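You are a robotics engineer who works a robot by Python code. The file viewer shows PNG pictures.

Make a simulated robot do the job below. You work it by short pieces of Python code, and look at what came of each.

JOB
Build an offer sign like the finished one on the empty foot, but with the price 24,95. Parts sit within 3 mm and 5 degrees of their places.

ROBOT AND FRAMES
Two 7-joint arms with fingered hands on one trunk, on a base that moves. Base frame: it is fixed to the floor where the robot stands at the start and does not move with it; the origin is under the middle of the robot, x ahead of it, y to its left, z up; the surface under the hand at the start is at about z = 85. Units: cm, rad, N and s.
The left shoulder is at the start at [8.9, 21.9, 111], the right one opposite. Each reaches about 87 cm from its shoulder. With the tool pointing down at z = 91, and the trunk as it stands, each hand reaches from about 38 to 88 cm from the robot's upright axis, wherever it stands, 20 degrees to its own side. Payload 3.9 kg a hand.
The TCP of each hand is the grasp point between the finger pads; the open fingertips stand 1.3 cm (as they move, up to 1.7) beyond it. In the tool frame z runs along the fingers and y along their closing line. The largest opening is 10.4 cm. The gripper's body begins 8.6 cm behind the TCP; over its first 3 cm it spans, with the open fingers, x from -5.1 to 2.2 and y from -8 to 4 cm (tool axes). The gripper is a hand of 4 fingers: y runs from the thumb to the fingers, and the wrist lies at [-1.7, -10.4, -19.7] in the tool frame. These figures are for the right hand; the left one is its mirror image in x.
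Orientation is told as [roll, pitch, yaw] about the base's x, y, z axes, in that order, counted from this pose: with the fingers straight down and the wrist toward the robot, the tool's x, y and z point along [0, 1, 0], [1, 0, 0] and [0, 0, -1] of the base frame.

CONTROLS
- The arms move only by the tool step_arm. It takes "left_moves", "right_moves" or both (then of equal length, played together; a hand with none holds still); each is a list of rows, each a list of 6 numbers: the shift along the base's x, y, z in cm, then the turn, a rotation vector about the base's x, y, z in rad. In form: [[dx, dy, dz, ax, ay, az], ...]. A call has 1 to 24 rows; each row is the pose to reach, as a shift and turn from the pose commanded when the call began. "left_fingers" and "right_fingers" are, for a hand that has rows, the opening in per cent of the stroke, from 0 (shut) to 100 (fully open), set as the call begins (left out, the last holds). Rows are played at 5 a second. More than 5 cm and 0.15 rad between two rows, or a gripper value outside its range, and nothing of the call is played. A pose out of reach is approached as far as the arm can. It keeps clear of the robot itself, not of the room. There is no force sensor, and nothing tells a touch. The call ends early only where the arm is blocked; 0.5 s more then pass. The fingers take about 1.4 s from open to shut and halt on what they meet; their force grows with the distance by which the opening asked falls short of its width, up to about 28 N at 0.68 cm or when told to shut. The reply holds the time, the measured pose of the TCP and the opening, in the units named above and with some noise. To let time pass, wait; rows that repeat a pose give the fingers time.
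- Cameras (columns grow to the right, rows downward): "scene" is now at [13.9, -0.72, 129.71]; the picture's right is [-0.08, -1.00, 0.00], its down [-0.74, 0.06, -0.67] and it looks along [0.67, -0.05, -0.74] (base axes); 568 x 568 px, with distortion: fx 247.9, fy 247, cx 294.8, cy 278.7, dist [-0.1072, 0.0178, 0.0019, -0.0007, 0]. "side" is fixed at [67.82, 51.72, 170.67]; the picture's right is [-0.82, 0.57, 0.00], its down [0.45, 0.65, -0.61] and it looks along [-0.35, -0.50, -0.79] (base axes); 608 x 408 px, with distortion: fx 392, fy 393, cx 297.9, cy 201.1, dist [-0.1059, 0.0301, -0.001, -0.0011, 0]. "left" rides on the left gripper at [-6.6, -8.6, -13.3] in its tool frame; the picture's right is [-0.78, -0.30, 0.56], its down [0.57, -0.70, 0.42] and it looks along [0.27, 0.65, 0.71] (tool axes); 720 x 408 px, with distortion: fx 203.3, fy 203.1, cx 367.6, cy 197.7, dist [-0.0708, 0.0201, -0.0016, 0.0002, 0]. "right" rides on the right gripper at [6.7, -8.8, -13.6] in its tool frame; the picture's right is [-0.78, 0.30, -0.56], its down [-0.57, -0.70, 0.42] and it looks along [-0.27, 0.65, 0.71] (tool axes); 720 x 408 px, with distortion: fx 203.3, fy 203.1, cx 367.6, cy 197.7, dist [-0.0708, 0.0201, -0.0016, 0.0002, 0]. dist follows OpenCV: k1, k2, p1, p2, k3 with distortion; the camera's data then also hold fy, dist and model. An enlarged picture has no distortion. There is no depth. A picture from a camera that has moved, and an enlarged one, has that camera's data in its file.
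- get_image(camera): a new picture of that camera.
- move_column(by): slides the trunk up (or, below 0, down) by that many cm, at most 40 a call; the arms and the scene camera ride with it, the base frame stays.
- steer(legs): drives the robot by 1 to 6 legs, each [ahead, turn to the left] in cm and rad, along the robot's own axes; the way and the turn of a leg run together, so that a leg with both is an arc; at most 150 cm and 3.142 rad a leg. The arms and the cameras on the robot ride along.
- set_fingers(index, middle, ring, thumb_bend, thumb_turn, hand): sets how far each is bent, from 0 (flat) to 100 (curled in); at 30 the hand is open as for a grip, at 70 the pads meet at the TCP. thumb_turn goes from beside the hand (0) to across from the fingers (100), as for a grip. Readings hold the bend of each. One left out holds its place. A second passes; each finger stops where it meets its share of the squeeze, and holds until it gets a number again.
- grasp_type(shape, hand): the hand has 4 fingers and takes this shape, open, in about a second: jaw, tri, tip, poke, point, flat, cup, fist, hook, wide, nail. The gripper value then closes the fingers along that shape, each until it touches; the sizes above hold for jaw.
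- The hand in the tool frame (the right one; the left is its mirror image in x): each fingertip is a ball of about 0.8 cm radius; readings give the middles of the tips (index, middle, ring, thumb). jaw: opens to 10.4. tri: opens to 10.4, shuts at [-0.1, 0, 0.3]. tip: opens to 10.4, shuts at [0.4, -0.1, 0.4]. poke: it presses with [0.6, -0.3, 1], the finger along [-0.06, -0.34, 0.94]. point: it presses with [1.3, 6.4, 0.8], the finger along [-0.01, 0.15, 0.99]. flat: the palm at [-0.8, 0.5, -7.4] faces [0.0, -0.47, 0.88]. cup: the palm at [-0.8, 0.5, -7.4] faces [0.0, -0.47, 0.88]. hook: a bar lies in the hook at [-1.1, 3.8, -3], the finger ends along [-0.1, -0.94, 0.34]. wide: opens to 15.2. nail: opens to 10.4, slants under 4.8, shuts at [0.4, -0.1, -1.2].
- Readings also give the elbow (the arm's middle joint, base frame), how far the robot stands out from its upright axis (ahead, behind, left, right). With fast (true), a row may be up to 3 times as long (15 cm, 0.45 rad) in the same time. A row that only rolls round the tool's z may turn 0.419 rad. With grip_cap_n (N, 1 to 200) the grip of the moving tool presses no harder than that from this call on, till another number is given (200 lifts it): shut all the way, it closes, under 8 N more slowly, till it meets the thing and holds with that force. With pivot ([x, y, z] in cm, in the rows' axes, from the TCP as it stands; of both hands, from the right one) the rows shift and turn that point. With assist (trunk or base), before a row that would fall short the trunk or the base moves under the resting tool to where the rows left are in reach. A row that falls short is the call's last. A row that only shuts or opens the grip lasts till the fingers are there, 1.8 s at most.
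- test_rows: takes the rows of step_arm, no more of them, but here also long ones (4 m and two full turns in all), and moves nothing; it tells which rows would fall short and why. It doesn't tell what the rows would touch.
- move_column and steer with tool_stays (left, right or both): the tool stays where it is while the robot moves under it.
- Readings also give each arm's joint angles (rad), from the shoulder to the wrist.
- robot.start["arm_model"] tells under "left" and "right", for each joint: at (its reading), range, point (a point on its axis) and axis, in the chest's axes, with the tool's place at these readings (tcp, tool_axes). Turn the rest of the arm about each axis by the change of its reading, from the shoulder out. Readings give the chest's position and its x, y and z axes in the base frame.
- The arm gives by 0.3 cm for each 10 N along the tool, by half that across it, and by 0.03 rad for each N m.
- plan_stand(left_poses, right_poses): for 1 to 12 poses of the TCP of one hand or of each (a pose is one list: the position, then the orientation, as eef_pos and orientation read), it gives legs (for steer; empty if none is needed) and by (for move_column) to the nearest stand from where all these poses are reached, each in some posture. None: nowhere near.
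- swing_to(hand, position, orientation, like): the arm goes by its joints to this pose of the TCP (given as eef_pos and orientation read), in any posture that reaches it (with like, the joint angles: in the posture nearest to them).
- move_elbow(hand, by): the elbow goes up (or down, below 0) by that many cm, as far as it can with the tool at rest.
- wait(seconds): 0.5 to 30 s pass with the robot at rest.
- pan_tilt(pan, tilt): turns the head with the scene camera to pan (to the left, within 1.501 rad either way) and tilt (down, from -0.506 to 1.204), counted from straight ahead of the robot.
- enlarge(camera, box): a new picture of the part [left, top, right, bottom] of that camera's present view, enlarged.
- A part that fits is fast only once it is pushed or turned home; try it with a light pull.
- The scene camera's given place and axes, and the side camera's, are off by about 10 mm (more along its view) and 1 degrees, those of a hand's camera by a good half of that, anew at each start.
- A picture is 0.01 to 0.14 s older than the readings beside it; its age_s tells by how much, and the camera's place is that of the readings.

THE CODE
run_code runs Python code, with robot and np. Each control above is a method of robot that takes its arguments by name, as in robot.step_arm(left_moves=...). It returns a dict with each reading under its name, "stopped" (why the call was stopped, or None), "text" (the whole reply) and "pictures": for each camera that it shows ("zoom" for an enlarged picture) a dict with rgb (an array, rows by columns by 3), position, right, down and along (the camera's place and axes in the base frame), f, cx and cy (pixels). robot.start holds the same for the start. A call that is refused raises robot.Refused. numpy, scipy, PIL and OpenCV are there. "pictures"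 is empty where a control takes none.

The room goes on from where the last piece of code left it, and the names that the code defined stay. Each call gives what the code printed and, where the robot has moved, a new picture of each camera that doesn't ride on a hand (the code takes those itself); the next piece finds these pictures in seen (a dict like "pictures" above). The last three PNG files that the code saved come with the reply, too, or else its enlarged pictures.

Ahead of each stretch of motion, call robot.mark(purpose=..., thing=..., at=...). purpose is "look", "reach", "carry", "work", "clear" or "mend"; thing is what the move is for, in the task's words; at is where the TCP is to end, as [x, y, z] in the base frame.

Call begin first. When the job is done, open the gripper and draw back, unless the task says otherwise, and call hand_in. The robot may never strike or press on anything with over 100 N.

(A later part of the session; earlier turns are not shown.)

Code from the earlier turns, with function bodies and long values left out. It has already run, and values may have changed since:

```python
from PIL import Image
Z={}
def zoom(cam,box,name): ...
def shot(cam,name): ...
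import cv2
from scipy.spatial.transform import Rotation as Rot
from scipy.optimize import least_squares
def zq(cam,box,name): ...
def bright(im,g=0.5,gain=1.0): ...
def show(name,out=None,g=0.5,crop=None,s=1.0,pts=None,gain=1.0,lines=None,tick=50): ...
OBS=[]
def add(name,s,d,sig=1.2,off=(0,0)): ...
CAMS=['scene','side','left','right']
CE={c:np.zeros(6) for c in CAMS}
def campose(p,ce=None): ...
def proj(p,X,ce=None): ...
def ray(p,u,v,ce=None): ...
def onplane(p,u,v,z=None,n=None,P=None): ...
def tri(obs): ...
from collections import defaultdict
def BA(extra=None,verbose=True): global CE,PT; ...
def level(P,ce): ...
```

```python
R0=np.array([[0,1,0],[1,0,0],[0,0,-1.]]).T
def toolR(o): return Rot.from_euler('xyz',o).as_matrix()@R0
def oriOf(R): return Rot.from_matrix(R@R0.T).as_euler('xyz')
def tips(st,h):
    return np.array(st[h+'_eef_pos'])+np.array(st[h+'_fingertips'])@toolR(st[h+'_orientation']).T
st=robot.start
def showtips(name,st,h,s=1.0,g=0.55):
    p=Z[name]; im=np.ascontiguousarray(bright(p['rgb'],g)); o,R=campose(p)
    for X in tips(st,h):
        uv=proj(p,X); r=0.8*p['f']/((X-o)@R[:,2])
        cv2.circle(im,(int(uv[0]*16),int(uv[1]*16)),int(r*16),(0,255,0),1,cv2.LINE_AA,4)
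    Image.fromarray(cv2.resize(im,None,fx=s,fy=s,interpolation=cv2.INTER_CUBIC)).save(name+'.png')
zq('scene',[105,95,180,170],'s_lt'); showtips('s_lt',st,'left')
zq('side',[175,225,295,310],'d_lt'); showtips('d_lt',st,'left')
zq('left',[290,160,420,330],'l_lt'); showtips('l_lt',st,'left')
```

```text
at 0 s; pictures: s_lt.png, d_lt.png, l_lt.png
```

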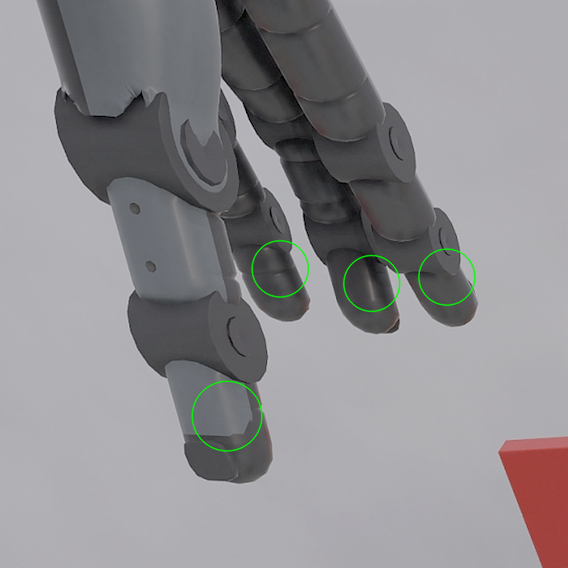

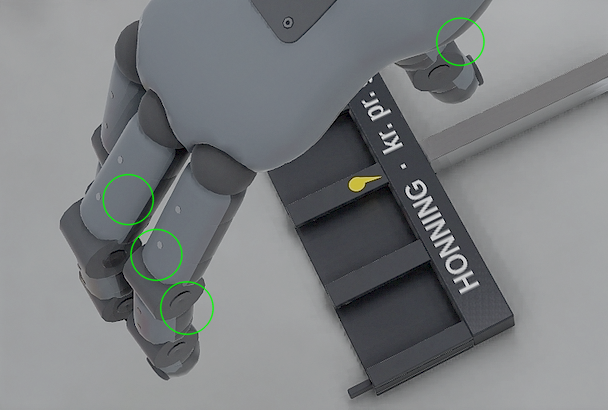

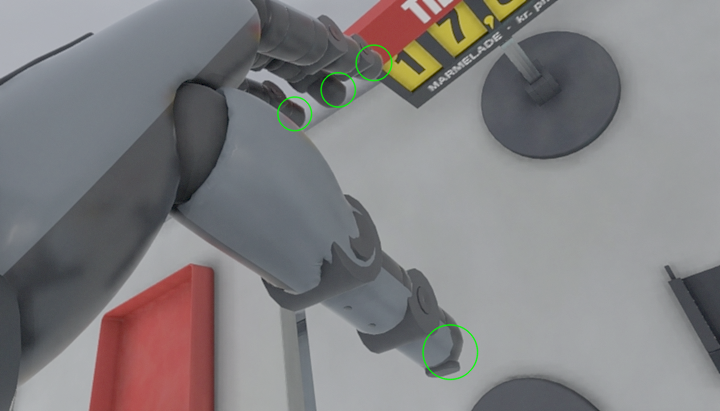

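```python
zq('scene',[410,140,490,210],'s_rt'); show('s_rt',g=0.55,s=1.5)
zq('side',[110,70,200,130],'d_rt'); show('d_rt',g=0.55,s=1.5)
zq('right',[325,160,425,325],'r_rt'); show('r_rt',g=0.55,s=1.5)
for n,h in (('s_rt','right'),('d_rt','right'),('r_rt','right'),('s_lt','left'),('d_lt','left'),('l_lt','left')):
    print(n,np.round(proj(n,tips(st,h))*1.5).tolist())
```

```text
s_rt [[205.0, 338.0], [311.0, 334.0], [439.0, 310.0], [613.0, 607.0]]
d_rt [[321.0, 443.0], [282.0, 398.0], [244.0, 334.0], [752.0, 236.0]]
r_rt [[553.0, 95.0], [613.0, 138.0], [681.0, 179.0], [446.0, 563.0]]
s_lt [[670.0, 415.0], [557.0, 424.0], [420.0, 403.0], [340.0, 623.0]]
d_lt [[192.0, 299.0], [234.0, 382.0], [280.0, 461.0], [690.0, 62.0]]
l_lt [[560.0, 94.0], [507.0, 134.0], [441.0, 170.0], [675.0, 528.0]]
at 0 s; pictures: s_rt.png, d_rt.png, r_rt.png
```

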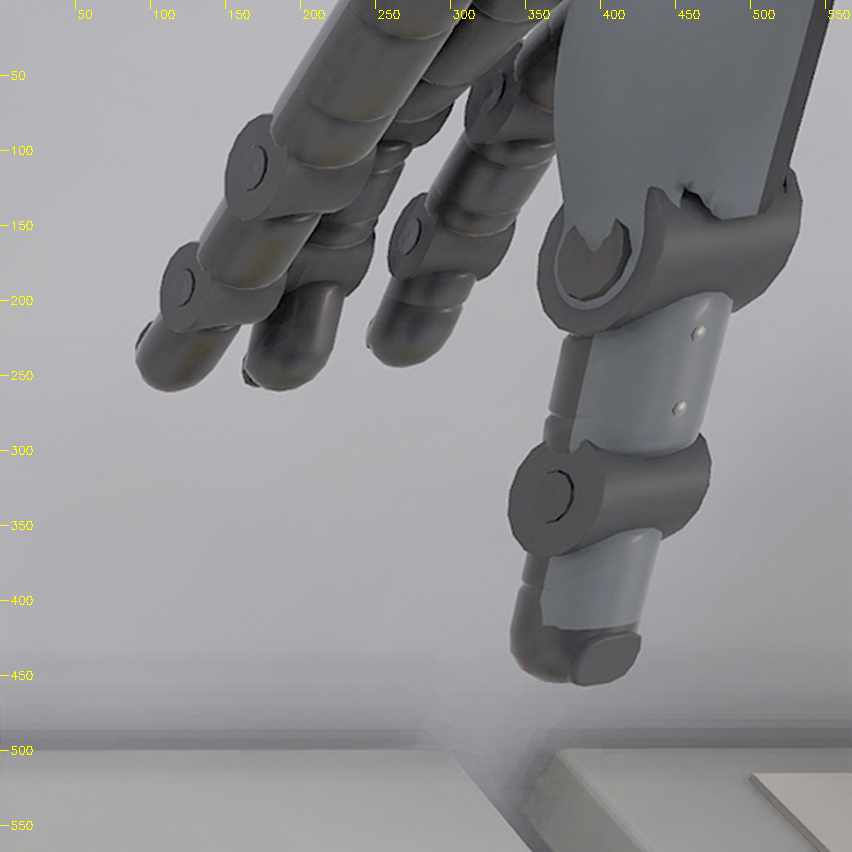

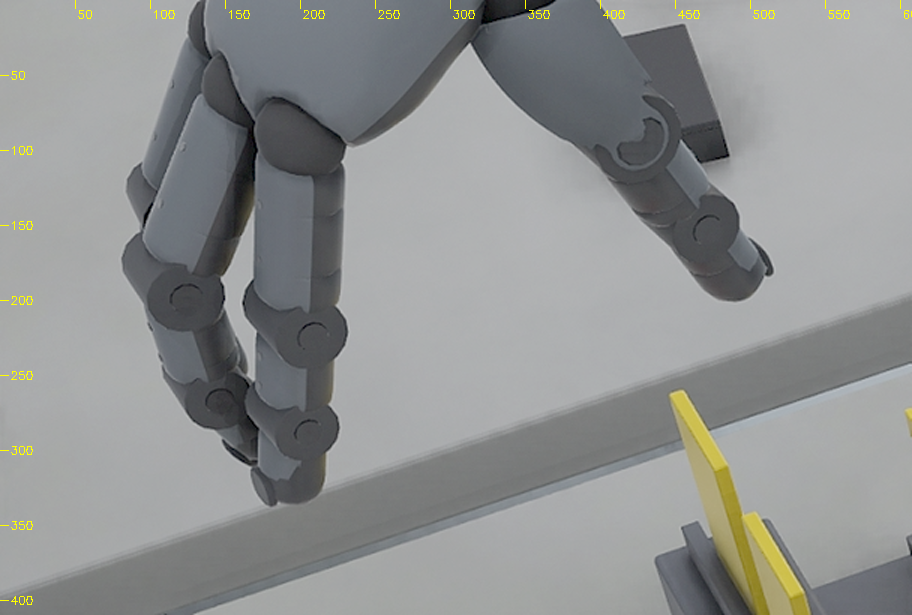

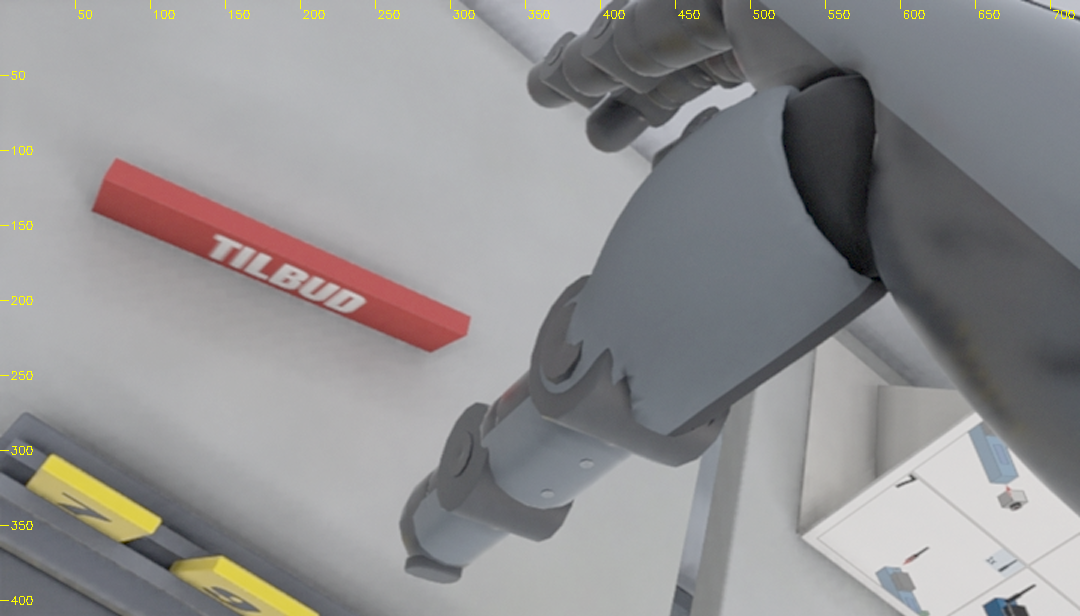

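```python
show('s_lt',g=0.55,s=1.5); show('d_lt',g=0.55,s=1.5); show('l_lt',g=0.55,s=1.5)
```

```text
at 0 s; pictures: s_lt.png, d_lt.png, l_lt.png
```

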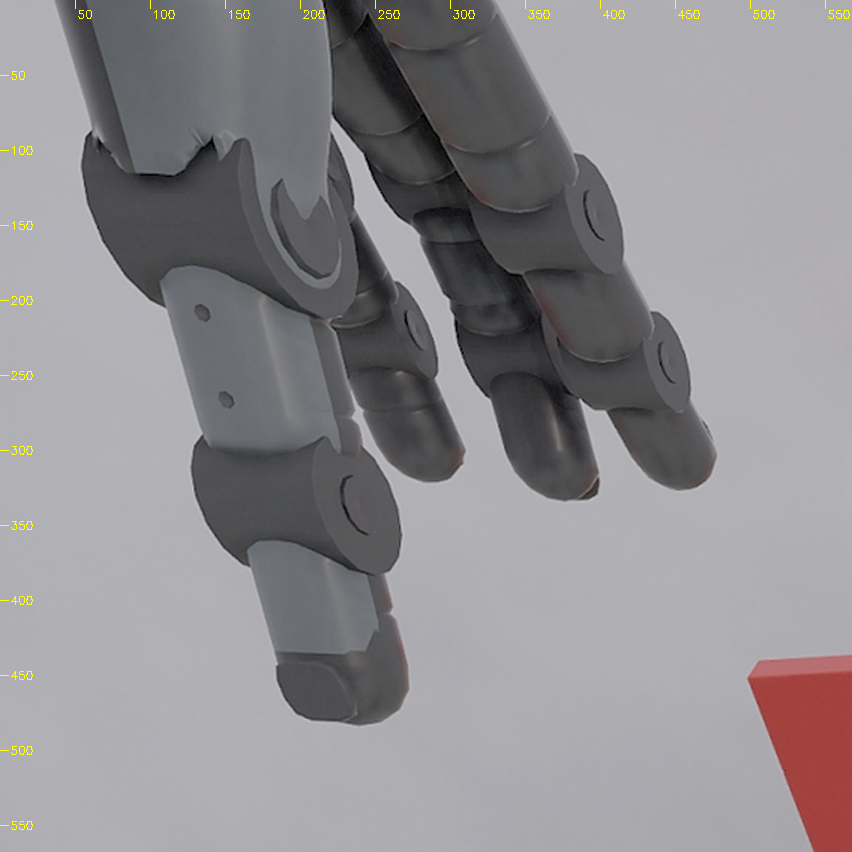

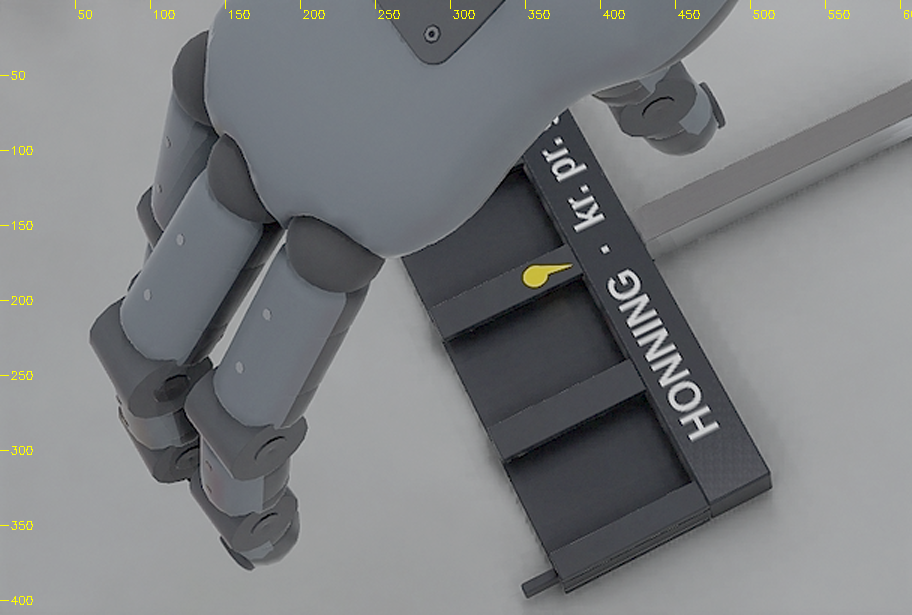

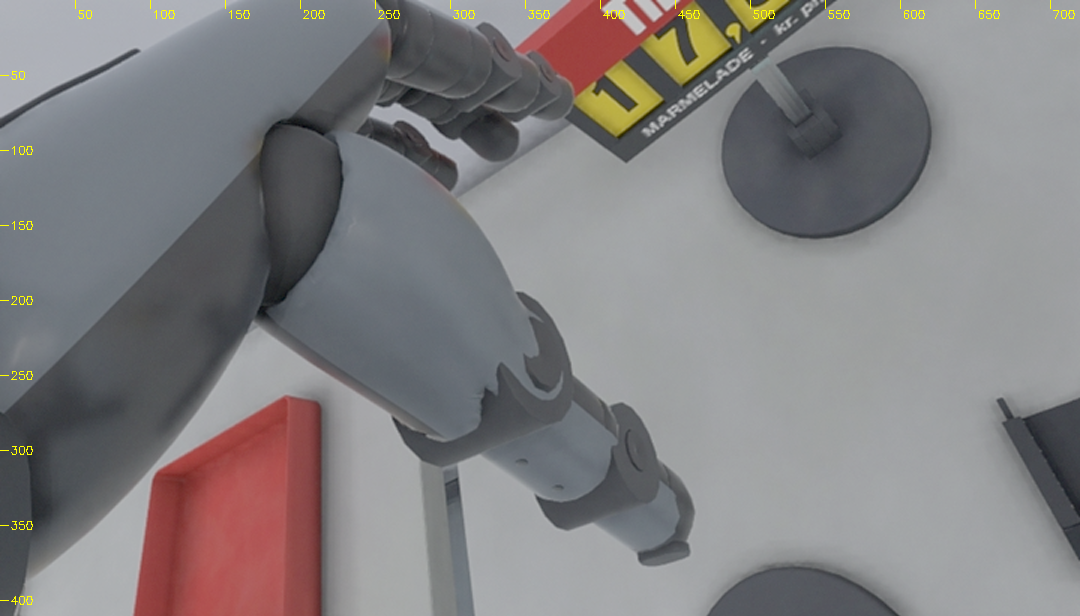

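```python
KN=[]
def addk(name,st,h,s,d,sigcm=0.08,off=(0,0)):
    T=tips(st,h)
    for i,(u,v) in d.items():
        X=T[i]; p=Z[name]; dep=(X-p['position'])@p['along']
        KN.append((name,X,np.array([(u+.5)/s-.5+off[0],(v+.5)/s-.5+off[1]]),sigcm*p['f']/dep,dep/p['f']))
addk('s_rt',st,'right',1.5,{0:(173,354),1:(285,352),2:(408,330),3:(565,632)})
addk('d_rt',st,'right',1.5,{0:(297,475),3:(734,271)})
addk('r_rt',st,'right',1.5,{0:(552,83),1:(611,127),3:(441,530)})
addk('s_lt',st,'left',1.5,{0:(674,449),1:(557,458),2:(424,441),3:(355,673)})
addk('d_lt',st,'left',1.5,{2:(265,531),3:(676,120)})
addk('l_lt',st,'left',1.5,{0:(548,95),1:(494,135),3:(655,513)})
def extra(P,ce):
    return np.concatenate([level(P,ce)]+[(proj(n,X,ce)-uv)/s for n,X,uv,s,_ in KN])
BA(extra)
for n,X,uv,s,k in KN: print(n,np.round((proj(n,X)-uv)*k,2))
for k,v in PT.items(): print(k,np.round(v,2))
```

```text
scene [ 0.422 -0.62   0.412  0.011 -0.028  0.001] [0.12  0.117 0.069 0.003 0.002 0.001]
side [-0.188 -0.375  0.448  0.001 -0.001 -0.   ] [0.166 0.13  0.124 0.002 0.002 0.002]
left [ 0.377 -0.351 -1.941 -0.007 -0.001  0.001] [0.073 0.096 0.074 0.003 0.002 0.002]
right [-0.036  0.432 -0.753  0.001 -0.008  0.015] [0.071 0.089 0.074 0.003 0.002 0.001]
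s_head rms 0.48 []
d_head rms 0.46 []
r_head rms 0.33 []
s_frameL rms 0.55 []
s_frameR rms 0.53 []
l_frame rms 0.87 []
r_frame rms 1.75 [('FfBR', [-2.5, -4.0]), ('FfTR', [-0.9, -4.7])]
d_frameL rms 0.70 []
s_foot rms 0.58 []
d_sock rms 0.36 []
l_sock rms 0.49 []
s_sign rms 0.84 []
d_sign rms 0.93 []
l_sign rms 0.61 []
s_digL rms 0.41 []
s_digR rms 0.24 []
d_dig rms 0.57 []
r_dig rms 0.52 []
s_rt [0.06 0.08]
s_rt [-0.08  0.03]
s_rt [-0.01  0.  ]
s_rt [ 0.08 -0.02]
d_rt [-0.04  0.09]
d_rt [-0.04 -0.02]
r_rt [-0.07  0.13]
r_rt [-0.1   0.04]
r_rt [ 0.07 -0.07]
s_lt [-0.08 -0.02]
s_lt [ 0.04 -0.01]
s_lt [ 0.   -0.08]
s_lt [-0.13 -0.15]
d_lt [-0.08 -0.04]
d_lt [ 0.07 -0.04]
l_lt [0.06 0.07]
l_lt [0.16 0.04]
l_lt [-0.02 -0.12]
HtBL [ 59.52 -16.79  89.68]
HtFL [ 58.34 -17.    89.69]
HtBR [ 62.34 -37.18  89.68]
HtFR [ 61.19 -37.32  89.68]
HbFL [ 58.39 -16.97  85.26]
HbBL [ 59.54 -16.79  85.27]
HbFR [ 61.17 -37.32  85.27]
FfBL [49.07 16.57 86.44]
FbBL [49.06 16.57 85.28]
FfTL [56.45 15.81 86.39]
D1L [55.96 11.17 86.38]
D1R [55.84  9.89 86.35]
D2L [55.38  6.2  86.4 ]
D2R [55.24  4.91 86.37]
comma [50.42  6.32 86.46]
FfBR [46.92 -3.96 86.37]
FfTR [54.2  -4.72 86.36]
D4L [54.31 -3.74 86.37]
D3L [54.87  1.24 86.39]
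D3R [54.7  -0.05 86.38]
SoFL [46.35 34.28 89.77]
SoFR [46.17 31.44 89.82]
SoBR [49.03 31.26 89.84]
SiFL [46.99 33.56 89.87]
SiFR [46.91 32.06 89.89]
SiBR [48.39 31.99 89.85]
SiBL [48.49 33.46 89.87]
SoBL [49.21 34.09 89.82]
GtFL [ 75.98  25.16 110.01]
GtBL [ 77.57  25.35 110.  ]
GtBR [ 78.63   4.76 109.98]
GtFR [ 77.46   4.68 109.98]
GbL [76.39 25.17 98.25]
GbR [77.68  4.61 98.  ]
GmR [ 77.46   4.65 105.49]
n7L [ 46.31 -22.36  96.28]
n7R [ 45.92 -26.48  96.29]
n9L [ 45.72 -28.91  96.28]
n9R [ 45.34 -33.03  96.28]
n5L [ 39.3  -21.69  92.93]
n5R [ 38.95 -25.85  92.93]
n3L [ 38.74 -28.25  92.92]
n3R [ 38.38 -32.4   92.92]
n1L [ 45.13 -35.44  96.28]
n1R [ 44.76 -39.56  96.29]
n4L [ 44.57 -41.98  96.28]
n4R [ 44.19 -46.09  96.29]
n2L [ 38.17 -34.79  92.92]
n2R [ 37.83 -38.92  92.93]
n8L [ 37.6  -41.35  92.92]
n8R [ 37.25 -45.44  92.92]
at 0 s; pictures: none, as the robot has not moved
```

```python
import inspect
zq('scene',[222,300,282,360],'s_stem'); show('s_stem',g=0.7,s=1.5)
zq('side',[250,225,320,272],'d_stem'); show('d_stem',g=0.7,s=1.5)
zq('side',[228,282,278,316],'d_end'); show('d_end',g=0.4,s=1.5)
```

```text
at 0 s; pictures: s_stem.png, d_stem.png, d_end.png
```

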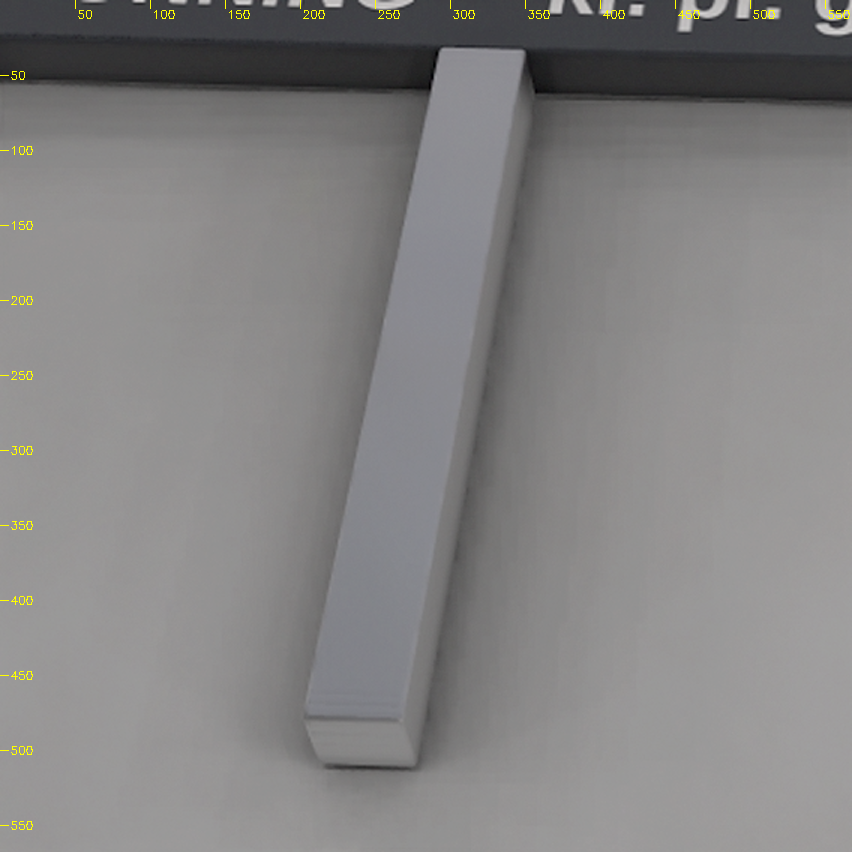

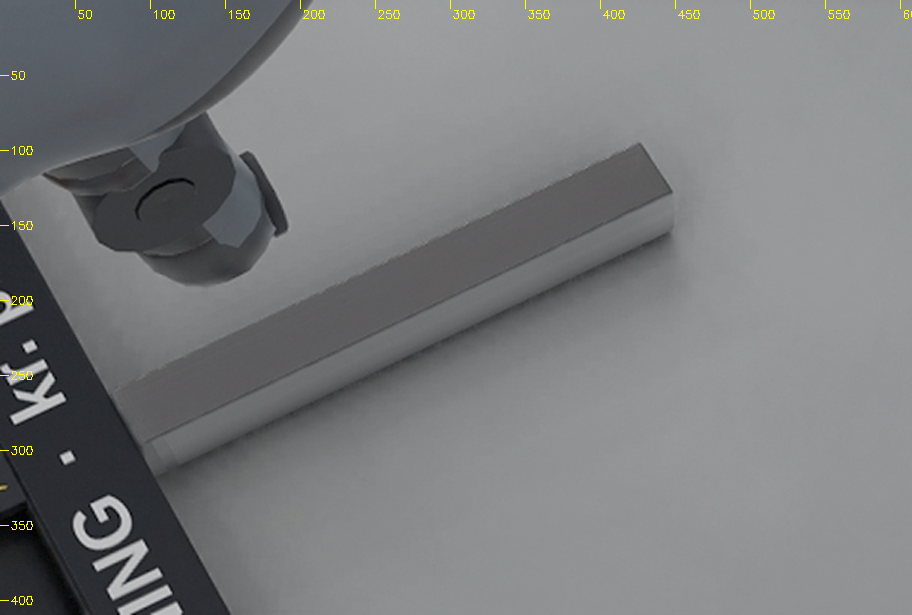

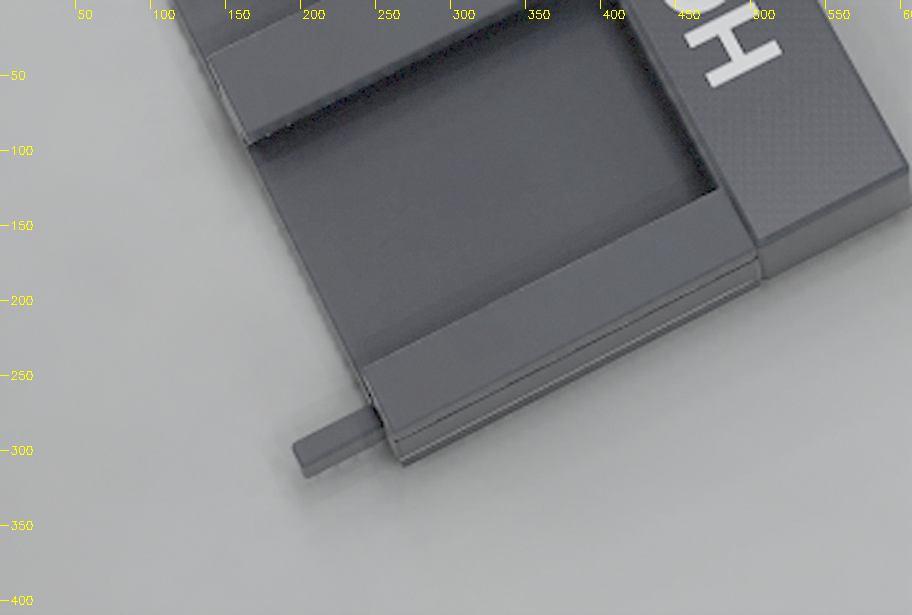

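```python
add('s_stem',1.5,dict(TtL=(304,716),TtR=(402,719),TbL=(323,768)))
add('d_stem',1.5,dict(TtL=(672,192),TtR=(640,142),TbL=(674,231)))
BA(extra,False)
for k in ('TtL','TtR','TbL'): print(k,PT[k])
zt=PT['TtL'][2]
def d(u,v,s=1.5): return (u+.5)/s-.5,(v+.5)/s-.5
print('root',onplane('s_stem',*d(440,48),z=zt),onplane('s_stem',*d(525,49),z=zt))
zf=86.39
print('peg',[onplane('d_end',*d(u,v),z=86.05) for u,v in ((292,444),(303,467),(372,407),(384,429))])
print('strip',[onplane('d_end',*d(u,v),z=zf) for u,v in ((362,368),(394,430),(757,247),(718,188),(908,165))])
# arm model
AM=robot.start['arm_model']
def fk(h,q):
    m=AM[h]; R=np.eye(3); t=np.zeros(3); pts=[]
    for i in range(7):
        a=np.array(m['axis'][i]); a=a/np.linalg.norm(a); p=np.array(m['point'][i])
        pts.append(R@p+t)
        Ri=Rot.from_rotvec(a*(q[i]-m['at'][i])).as_matrix(); ti=p-Ri@p
        t=R@ti+t; R=R@Ri
    Rt=np.array(m['tool_axes']).T
    return R@np.array(m['tcp'])+t, R@Rt, np.array(pts)
def ik(h,P,R,q0=None,base=(0,0,0),cz=109.81,w=0.02):
    m=AM[h]; rg=np.array(m['range']); q0=np.clip(np.array(m['at'] if q0 is None else q0),rg[:,0]+1e-3,rg[:,1]-1e-3)
    Rb=Rot.from_euler('z',base[2]).as_matrix(); Pc=Rb.T@(np.array(P)-[base[0],base[1],cz]); Rc=Rb.T@R
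    mid=rg.mean(1); hw=(rg[:,1]-rg[:,0])/2
    def f(q):
        p,r,_=fk(h,q)
        return np.r_[p-Pc,30*Rot.from_matrix(r@Rc.T).as_rotvec(),w*5*((q-mid)/hw)**3]
    s=least_squares(f,q0,bounds=(rg[:,0],rg[:,1]))
    el=Rb@fk(h,s.x)[2][3]+[base[0],base[1],cz]
    return s.x,np.linalg.norm(s.fun[:6]),np.min(np.minimum(s.x-rg[:,0],rg[:,1]-s.x)),el
yawF=-0.104; yawS=-0.063
Rz=lambda a:Rot.from_euler('z',a).as_matrix()
Ry=lambda a:Rot.from_euler('y',a).as_matrix()
Rx=lambda a:Rot.from_euler('x',a).as_matrix()
Rpick=Rz(np.pi/2+yawF)@R0
Rplace=Rz(yawS)@Ry(-np.pi/2)@Rz(np.pi/2)@R0
for cz in (100,109.81,120,130):
  for bx in (0,-10):
    a=ik('left',[45,6.6,86.6],Rpick,cz=cz,base=(bx,0,0)); b=ik('left',[47.7,32.8,95.5],Rplace,q0=a[0],cz=cz,base=(bx,0,0))
    print(cz,bx,'pick',*a,'\n   place',*b)
```

```text
TtL [36.61   8.242 86.702]
TtR [36.47   6.918 86.693]
TbL [36.561  8.237 85.232]
root [47.831  7.031 86.702] [47.709  5.686 86.702]
peg [array([57.552, 15.046, 86.05 ]), array([57.592, 15.396, 86.05 ]), array([56.455, 15.204, 86.05 ]), array([56.48, 15.55, 86.05])]
strip [array([56.337, 14.819, 86.39 ]), array([56.427, 15.779, 86.39 ]), array([51.27 , 16.335, 86.39 ]), array([51.247, 15.344, 86.39 ]), array([49.027, 16.503, 86.39 ])]
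100 0 pick [ 2.404  0.664 -1.999  2.062  2.135 -1.529  2.893] 0.0004411321442422518 0.10941066595233995 [ 28.091  22.799 124.711] 
   place [ 2.207  2.556 -2.566  2.513 -0.229 -0.829  3.002] 12.470722138610888 4.440892098500626e-16 [-3.594 47.297 98.464]
100 -10 pick [ 2.216  0.581 -1.998  1.699  1.995 -1.616  2.697] 0.0003052488050047791 0.3046297463921337 [ 22.144  21.725 120.219] 
   place [ 2.328  2.291 -2.566  2.513  0.01  -1.069  3.002] 12.512689184257562 4.440892098500626e-16 [ -7.295  49.772 102.83 ]
109.81 0 pick [ 1.498  0.731 -1.449  2.042  1.508 -2.007  3.002] 2.834899946376205 8.881784197001252e-16 [ 36.49   31.189 112.865] 
   place [-0.512  0.049 -0.168  2.297 -1.253 -0.646  2.75 ] 0.0006379705237471645 0.21623145002798339 [-5.126 22.501 83.212]
109.81 -10 pick [ 2.022  0.511 -2.013  1.7    1.846 -1.525  2.818] 0.0003657188299957109 0.1842918722846809 [ 25.335  21.326 124.559] 
   place [-0.141  0.056 -0.098  2.02  -1.15  -0.719  2.661] 0.00048027536390262386 0.3408955733057262 [-4.289 23.661 80.824]
120 0 pick [ 1.183  0.613 -1.461  1.942  1.162 -2.007  3.002] 2.0462905332196155 4.440892098500626e-16 [ 35.313  30.836 113.053] 
   place [-0.57  -0.19  -0.034  2.089 -1.57  -0.353  3.002] 2.54199120670151 3.261613201743785e-11 [-5.361 15.931 94.262]
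120 -10 pick [ 0.527 -0.38  -0.268  1.218 -0.804 -2.007  1.785] 0.001014880357220305 4.440892098500626e-16 [11.55   9.446 97.96 ] 
   place [-0.216 -0.153  0.06   1.807 -1.571 -0.426  3.002] 1.2947533662979118 6.075224767698728e-10 [-6.131 18.068 91.426]
130 0 pick [ 0.135 -0.223 -0.627  1.427 -0.682 -1.984  2.   ] 0.0006526343295162177 0.02361923159929069 [ 12.911  14.048 102.742] 
   place [-0.531 -0.235  0.048  1.923 -1.571 -0.277  3.002] 7.058961063860985 7.645084565410798e-11 [ -4.119  15.055 103.973]
130 -10 pick [ 0.547 -0.115 -0.634  1.088 -0.283 -1.936  2.137] 0.0005047795398272189 0.0713924567736206 [ 13.502  15.656 106.574] 
   place [-0.211 -0.179  0.116  1.668 -1.571 -0.368  3.002] 5.967328558349275 1.0359348934230184e-09 [ -5.955  17.493 101.499]
at 0 s; pictures: none, as the robot has not moved
```

```python
Z['s0']=dict(robot.start['pictures']['scene'],cam='scene'); Z['d0']=dict(robot.start['pictures']['side'],cam='side')
print('edge',[onplane('s0',u,v,z=85.27) for u,v in ((20,394),(150,408),(300,415),(450,413),(560,407))])
print('base front',onplane('s0',300,460,z=30))
from scipy.spatial.transform import Slerp
def rel(P0,Rc,P,R): return list(map(float,np.r_[np.array(P)-P0,Rot.from_matrix(R@Rc.T).as_rotvec()]))
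P0=np.array(st['left_eef_pos']); Rc=toolR(st['left_orientation'])
Rmid=Rz(yawS)@Ry(-np.pi/4)@Rz(np.pi/2)@R0
rows=[rel(P0,Rc,[45,6.6,94],Rpick),rel(P0,Rc,[45,6.6,86.6],Rpick),rel(P0,Rc,[45,6.6,94],Rpick),rel(P0,Rc,[46,20,102],Rmid),rel(P0,Rc,[47.7,32.8,101],Rplace),rel(P0,Rc,[47.7,32.8,95.5],Rplace)]
r=robot.test_rows(left_moves=rows); print(r['text']); print(r.keys())
print(robot.plan_stand(left_poses=[[45,6.6,86.6,*oriOf(Rpick)],[47.7,32.8,95.5,*oriOf(Rplace)]])['text'])
```

```text
edge [array([29.695, 52.317, 85.27 ]), array([27.081, 24.334, 85.27 ]), array([24.972, -1.705, 85.27 ]), array([ 22.751, -27.048,  85.27 ]), array([ 20.893, -48.192,  85.27 ])]
base front [23.252 -1.371 30.   ]
left hand would fall short: row 4, 5, 6 (row 4: joint 1, 7 at its end (1 is at the shoulder); short by 8.6 cm and 0.471 rad; another posture of the arm reaches the last pose; with assist the robot looks for a place from which the rows are in reach)
left fingertips at the last pose, as now bent (base frame): [[48.4, 38.8, 96.6], [48.5, 38.9, 94.3], [48.1, 38.9, 91.9], [47.4, 26.9, 95.4]]
dict_keys(['stopped', 'text', 'left hand would fall short', 'left fingertips at the last pose, as now bent (base frame)', 'pictures'])
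legs: []
by: 0.0
at 0 s; pictures: scene, side
```

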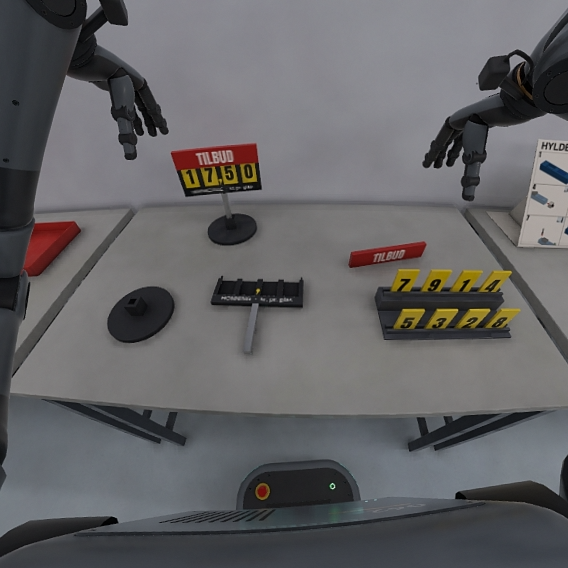

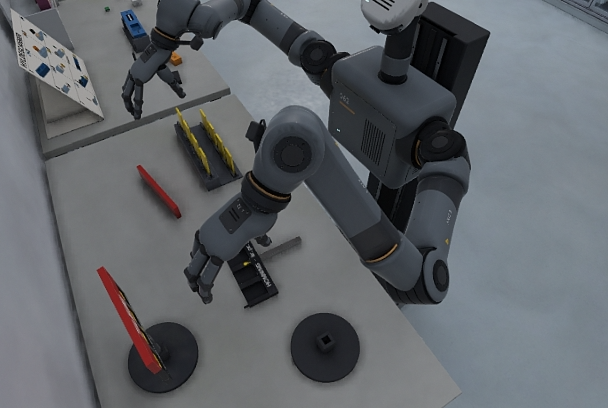

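```python
import time
AX={h:np.array(AM[h]['axis'])/np.linalg.norm(AM[h]['axis'],axis=1)[:,None] for h in AM}
PP={h:np.array(AM[h]['point']) for h in AM}; AT={h:np.array(AM[h]['at']) for h in AM}; RG={h:np.array(AM[h]['range']) for h in AM}
def sk(a): return np.array([[0,-a[2],a[1]],[a[2],0,-a[0]],[-a[1],a[0],0]])
KK={h:np.array([sk(a) for a in AX[h]]) for h in AM}; K2={h:KK[h]@KK[h] for h in AM}
def fkb(h,Q):
    N=len(Q); R=np.tile(np.eye(3),(N,1,1)); t=np.zeros((N,3)); pts=[]; axs=[]
    for i in range(7):
        p=PP[h][i]; pts.append(R@p+t); axs.append(R@AX[h][i])
        a=(Q[:,i]-AT[h][i])[:,None,None]
        Ri=np.eye(3)+np.sin(a)*KK[h][i]+(1-np.cos(a))*K2[h][i]
        t=np.einsum('nij,nj->ni',R,p-Ri@p)+t; R=R@Ri
    P=R@np.array(AM[h]['tcp'])+t; pts=np.stack(pts,1); axs=np.stack(axs,1)
    J=np.concatenate([np.cross(axs,P[:,None]-pts),30*axs],2).transpose(0,2,1)
    return P,R@np.array(AM[h]['tool_axes']).T,pts,J
def ikb(h,P,R,Q,base=(0,0,0),cz=109.81,it=30,push=0.0):
    Rb=Rz(base[2]); o=np.array([base[0],base[1],cz]); Pc=Rb.T@(np.array(P)-o); Rc=Rb.T@R; Q=Q.copy(); rg=RG[h]
    for k in range(it):
        p,r,pts,J=fkb(h,Q)
        e=np.concatenate([Pc-p,30*Rot.from_matrix(Rc@r.transpose(0,2,1)).as_rotvec()],1)
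        Ji=J.transpose(0,2,1)@np.linalg.inv(J@J.transpose(0,2,1)+np.eye(6)*1.0)
        dq=np.einsum('nij,nj->ni',Ji,e)
        if push and k<it-5:
            g=np.exp(-(Q-rg[:,0])*4)-np.exp(-(rg[:,1]-Q)*4)
            dq+=push*np.einsum('nij,nj->ni',np.eye(7)-Ji@J,g)
        dq*=np.minimum(1,0.5/np.abs(dq).max(1).clip(1e-9))[:,None]
        Q=np.clip(Q+dq,rg[:,0],rg[:,1])
    p,r,pts,J=fkb(h,Q)
    e=np.linalg.norm(np.concatenate([Pc-p,30*Rot.from_matrix(Rc@r.transpose(0,2,1)).as_rotvec()],1),axis=1)
    return Q,e,np.minimum(Q-rg[:,0],rg[:,1]-Q).min(1),pts@Rb.T+o
def interp(keys,dp=5,dr=0.15):
    out=[]
    for (Pa,Ra),(Pb,Rb) in zip(keys[:-1],keys[1:]):
        Pa=np.array(Pa,float);Pb=np.array(Pb,float); rv=Rot.from_matrix(Rb@Ra.T).as_rotvec()
        n=int(max(1,np.ceil(np.linalg.norm(Pb-Pa)/dp),np.ceil(np.linalg.norm(rv)/dr)))
        for i in range(1,n+1): out.append((Pa+(Pb-Pa)*i/n,Rot.from_rotvec(rv*i/n).as_matrix()@Ra))
    return out
def track(h,keys,q0,base=(0,0,0),cz=109.81,verbose=False):
    Q=np.array([q0]); worst=0; mm=9; ez=999
    for P,R in interp(keys,7,0.2):
        Q,e,m,pts=ikb(h,P,R,Q,base,cz,it=10,push=0.3); worst=max(worst,e[0]); mm=min(mm,m[0])
        if verbose: print(np.round(P,1),np.round(Q[0],2),np.round(e[0],2),np.round(pts[0,3],1))
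    return worst,mm,Q[0],pts[0,3]
def startpose(h,base,cz):
    p,r,_,_=fkb(h,AT[h][None]); return Rz(base[2])@p[0]+[base[0],base[1],cz],Rz(base[2])@r[0]
t0=time.time()
for h,sg in (('left',1),('left',-1),('right',1),('right',-1)):
    Rp=Rz(sg*np.pi/2+yawF)@R0; Rq=Rz(yawS)@Ry(-np.pi/2)@Rz(sg*np.pi/2)@R0
    for base in ((0,0,0),(-12,0,0),(0,0,0.5),(-8,0,0.5)):
        for cz in (100,110,125):
            w,m,q,el=track(h,[startpose(h,base,cz),([45,6.6,94],Rp),([45,6.6,86.6],Rp),([45,6.6,94],Rp),([47.7,32.8,101],Rq),([47.7,32.8,95.5],Rq)],AT[h],base,cz)
            print(h,sg,base,cz,'err %.1f marg %.2f'%(w,m),np.round(q,2),np.round(el))
print(time.time()-t0)
```

```text
left 1 (0, 0, 0) 100 err 23.8 marg 0.00 [ 1.86  2.01 -2.57  2.51 -0.44 -1.59  3.  ] [  7.  50. 108.]
left 1 (0, 0, 0) 110 err 41.1 marg 0.00 [ 0.73  1.68 -1.67  2.45 -0.61 -1.74  3.  ] [ 14.  51. 113.]
left 1 (0, 0, 0) 125 err 15.9 marg 0.00 [-0.5   0.41 -0.27  1.87 -1.57 -0.85  3.  ] [ -5.  32. 100.]
left 1 (-12, 0, 0) 100 err 4.5 marg 0.00 [ 0.13  0.64 -0.28  2.15 -0.7  -1.24  2.72] [ 2. 39. 77.]
left 1 (-12, 0, 0) 110 err 6.5 marg 0.00 [-0.06  0.33 -0.21  1.96 -1.05 -0.91  2.82] [-4. 31. 82.]
left 1 (-12, 0, 0) 125 err 12.3 marg 0.00 [-0.14  0.23 -0.16  1.57 -1.57 -0.72  3.  ] [-7. 28. 97.]
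left 1 (0, 0, 0.5) 100 err 7.1 marg 0.00 [ 0.36  0.46 -0.75  2.17 -0.75 -1.23  2.67] [ 2. 38. 76.]
left 1 (0, 0, 0.5) 110 err 10.1 marg 0.00 [ 0.08  0.31 -0.7   1.99 -1.07 -0.91  2.82] [-4. 31. 82.]
left 1 (0, 0, 0.5) 125 err 12.1 marg 0.00 [-0.04  0.28 -0.65  1.59 -1.57 -0.73  3.  ] [-6. 29. 97.]
left 1 (-8, 0, 0.5) 100 err 3.8 marg 0.00 [ 0.54  0.34 -0.74  1.88 -0.72 -1.17  2.72] [ 0. 37. 77.]
left 1 (-8, 0, 0.5) 110 err 4.0 marg 0.00 [ 0.29  0.18 -0.67  1.7  -1.05 -0.89  2.85] [-4. 31. 83.]
left 1 (-8, 0, 0.5) 125 err 12.8 marg 0.00 [ 0.19  0.14 -0.63  1.32 -1.56 -0.72  3.  ] [-7. 29. 97.]
left -1 (0, 0, 0) 100 err 4.1 marg 0.00 [ 2.15  2.57 -2.16  2.4   2.82 -0.56 -2.87] [ -4.  47. 100.]
left -1 (0, 0, 0) 110 err 4.9 marg 0.00 [-0.52  0.6   0.55  2.38  2.   -0.82 -2.52] [-5. 39. 89.]
left -1 (0, 0, 0) 125 err 0.0 marg 0.04 [-0.53  1.22 -0.32  1.96  0.38  0.66 -1.15] [ -1.  49. 115.]
left -1 (-12, 0, 0) 100 err 9.5 marg 0.00 [ 2.77  2.38 -2.57  2.05  2.73 -0.44 -2.83] [-7. 50. 99.]
left -1 (-12, 0, 0) 110 err 0.0 marg 0.24 [-0.16  0.92  0.25  2.05  2.07 -0.6  -2.54] [-6. 46. 93.]
left -1 (-12, 0, 0) 125 err 0.0 marg 0.11 [-0.1   0.44  0.28  1.76  1.88 -0.92 -2.89] [-5. 35. 99.]
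left -1 (0, 0, 0.5) 100 err 0.0 marg 0.22 [ 0.43  1.05 -0.27  2.2   2.01 -0.52 -2.22] [-5. 50. 88.]
left -1 (0, 0, 0.5) 110 err 0.0 marg 0.20 [ 0.27  0.89 -0.31  2.11  2.04 -0.58 -2.52] [-6. 46. 93.]
left -1 (0, 0, 0.5) 125 err 0.0 marg 0.10 [ 0.09  0.48 -0.23  1.81  1.91 -0.88 -2.9 ] [-6. 37. 99.]
left -1 (-8, 0, 0.5) 100 err 0.0 marg 0.22 [ 0.7   0.9  -0.46  1.94  1.97 -0.53 -2.25] [-5. 49. 89.]
left -1 (-8, 0, 0.5) 110 err 0.0 marg 0.23 [ 0.52  0.75 -0.44  1.84  1.99 -0.6  -2.53] [-6. 46. 93.]
left -1 (-8, 0, 0.5) 125 err 0.0 marg 0.08 [ 0.33  0.37 -0.27  1.53  1.88 -0.88 -2.93] [ -6.  37. 100.]
right 1 (0, 0, 0) 100 err 0.0 marg 0.23 [ 1.92  0.03 -1.7   1.6   0.1  -1.3   0.54] [ 34.  -9. 108.]
right 1 (0, 0, 0) 110 err 0.0 marg 0.16 [ 1.61 -0.09 -1.78  1.44 -0.17 -1.31  0.52] [ 35.  -8. 108.]
right 1 (0, 0, 0) 125 err 0.0 marg 0.11 [ 1.03 -0.25 -1.8   0.98 -0.7  -1.11  0.55] [ 28.  -9. 109.]
right 1 (-12, 0, 0) 100 err 0.0 marg 0.34 [ 1.72  0.03 -1.64  1.25 -0.06 -0.97  0.44] [ 24. -10. 103.]
right 1 (-12, 0, 0) 110 err 0.0 marg 0.31 [ 1.48 -0.08 -1.68  1.08 -0.32 -0.94  0.51] [ 23. -10. 105.]
right 1 (-12, 0, 0) 125 err 0.0 marg 0.03 [ 1.13 -0.37 -1.77  0.47 -0.79 -0.77  0.85] [ 15.  -5. 111.]
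right 1 (0, 0, 0.5) 100 err 0.7 marg 0.00 [ 1.6   0.58 -1.65  2.   -0.02 -1.64  0.38] [ 46.  -5. 104.]
right 1 (0, 0, 0.5) 110 err 3.9 marg 0.00 [ 1.16  0.45 -1.55  1.82 -0.43 -1.57  0.24] [ 44.  -7. 101.]
right 1 (0, 0, 0.5) 125 err 0.0 marg 0.01 [ 0.71  0.28 -1.44  1.42 -0.9  -1.31  0.32] [ 36.  -9. 104.]
right 1 (-8, 0, 0.5) 100 err 0.0 marg 0.19 [ 1.39  0.66 -1.48  1.86 -0.17 -1.4   0.23] [39. -9. 99.]
right 1 (-8, 0, 0.5) 110 err 0.0 marg 0.14 [ 1.11  0.55 -1.45  1.71 -0.46 -1.34  0.25] [ 37.  -9. 100.]
right 1 (-8, 0, 0.5) 125 err 0.0 marg 0.17 [ 0.78  0.35 -1.39  1.31 -0.86 -1.15  0.42] [ 31.  -9. 106.]
right -1 (0, 0, 0) 100 err 25.1 marg 0.00 [ 2.53 -0.4  -2.15  0.62  1.81 -1.87  3.  ] [ 21.   3. 113.]
right -1 (0, 0, 0) 110 err 30.3 marg 0.00 [ 2.66 -0.4  -2.27  0.81  2.08 -1.67  3.  ] [ 19.   3. 124.]
right -1 (0, 0, 0) 125 err 40.0 marg 0.00 [ 2.78 -0.4  -2.34  0.97  2.25 -1.43  3.  ] [ 17.   4. 141.]
right -1 (-12, 0, 0) 100 err 25.0 marg 0.00 [ 2.33 -0.38 -2.19  0.81  1.6  -1.83  3.  ] [ 13.   2. 110.]
right -1 (-12, 0, 0) 110 err 35.9 marg 0.00 [ 1.82 -0.4  -2.5   0.37  1.52 -1.87  3.  ] [ 18.  -2. 109.]
right -1 (-12, 0, 0) 125 err 41.1 marg 0.00 [ 1.78 -0.39 -2.41  0.73  1.51 -1.89  3.  ] [ 18.  -2. 124.]
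right -1 (0, 0, 0.5) 100 err 23.2 marg 0.00 [ 2.79 -0.4  -2.57  1.19  2.56 -1.54  3.  ] [ 14.  11. 116.]
right -1 (0, 0, 0.5) 110 err 27.5 marg 0.00 [ 2.65 -0.4  -2.57  1.19  2.55 -1.45  3.  ] [ 16.  12. 124.]
right -1 (0, 0, 0.5) 125 err 35.0 marg 0.00 [ 2.13 -0.4  -2.57  1.03  2.25 -1.48  3.  ] [ 24.  14. 131.]
right -1 (-8, 0, 0.5) 100 err 27.7 marg 0.00 [ 2.37 -0.4  -2.57  1.04  2.17 -1.69  3.  ] [ 13.  13. 110.]
right -1 (-8, 0, 0.5) 110 err 31.0 marg 0.00 [ 2.09 -0.4  -2.57  0.94  2.02 -1.74  3.  ] [ 17.  14. 115.]
right -1 (-8, 0, 0.5) 125 err 33.3 marg 0.00 [ 1.2  -0.4  -2.55  0.27  1.34 -1.91  3.  ] [ 19.   8. 111.]
13.388279914855957
at 0 s; pictures: none, as the robot has not moved
```

```python
zq('scene',[455,25,565,135],'s_rc'); zq('side',[140,0,250,74],'d_rc'); zq('side',[225,100,325,200],'d_lc')
def toolgrid(name,st,h,pts,s=1.4):
    P=np.array(st[h+'_eef_pos']); R=toolR(st[h+'_orientation'])
    show(name,g=0.5,s=s,pts=proj(name,P+np.array(pts)@R.T))
toolgrid('s_rc',st,'right',[[6.7,-8.8,-13.6],[8.7,-8.8,-13.6],[10.7,-8.8,-13.6],[-1.7,-10.4,-19.7]])
toolgrid('d_rc',st,'right',[[6.7,-8.8,-13.6],[8.7,-8.8,-13.6],[10.7,-8.8,-13.6],[-1.7,-10.4,-19.7]])
toolgrid('d_lc',st,'left',[[-6.7,-8.8,-13.6],[-8.7,-8.8,-13.6],[-10.7,-8.8,-13.6],[1.7,-10.4,-19.7]])
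```

```text
at 0 s; pictures: s_rc.png, d_rc.png, d_lc.png
```

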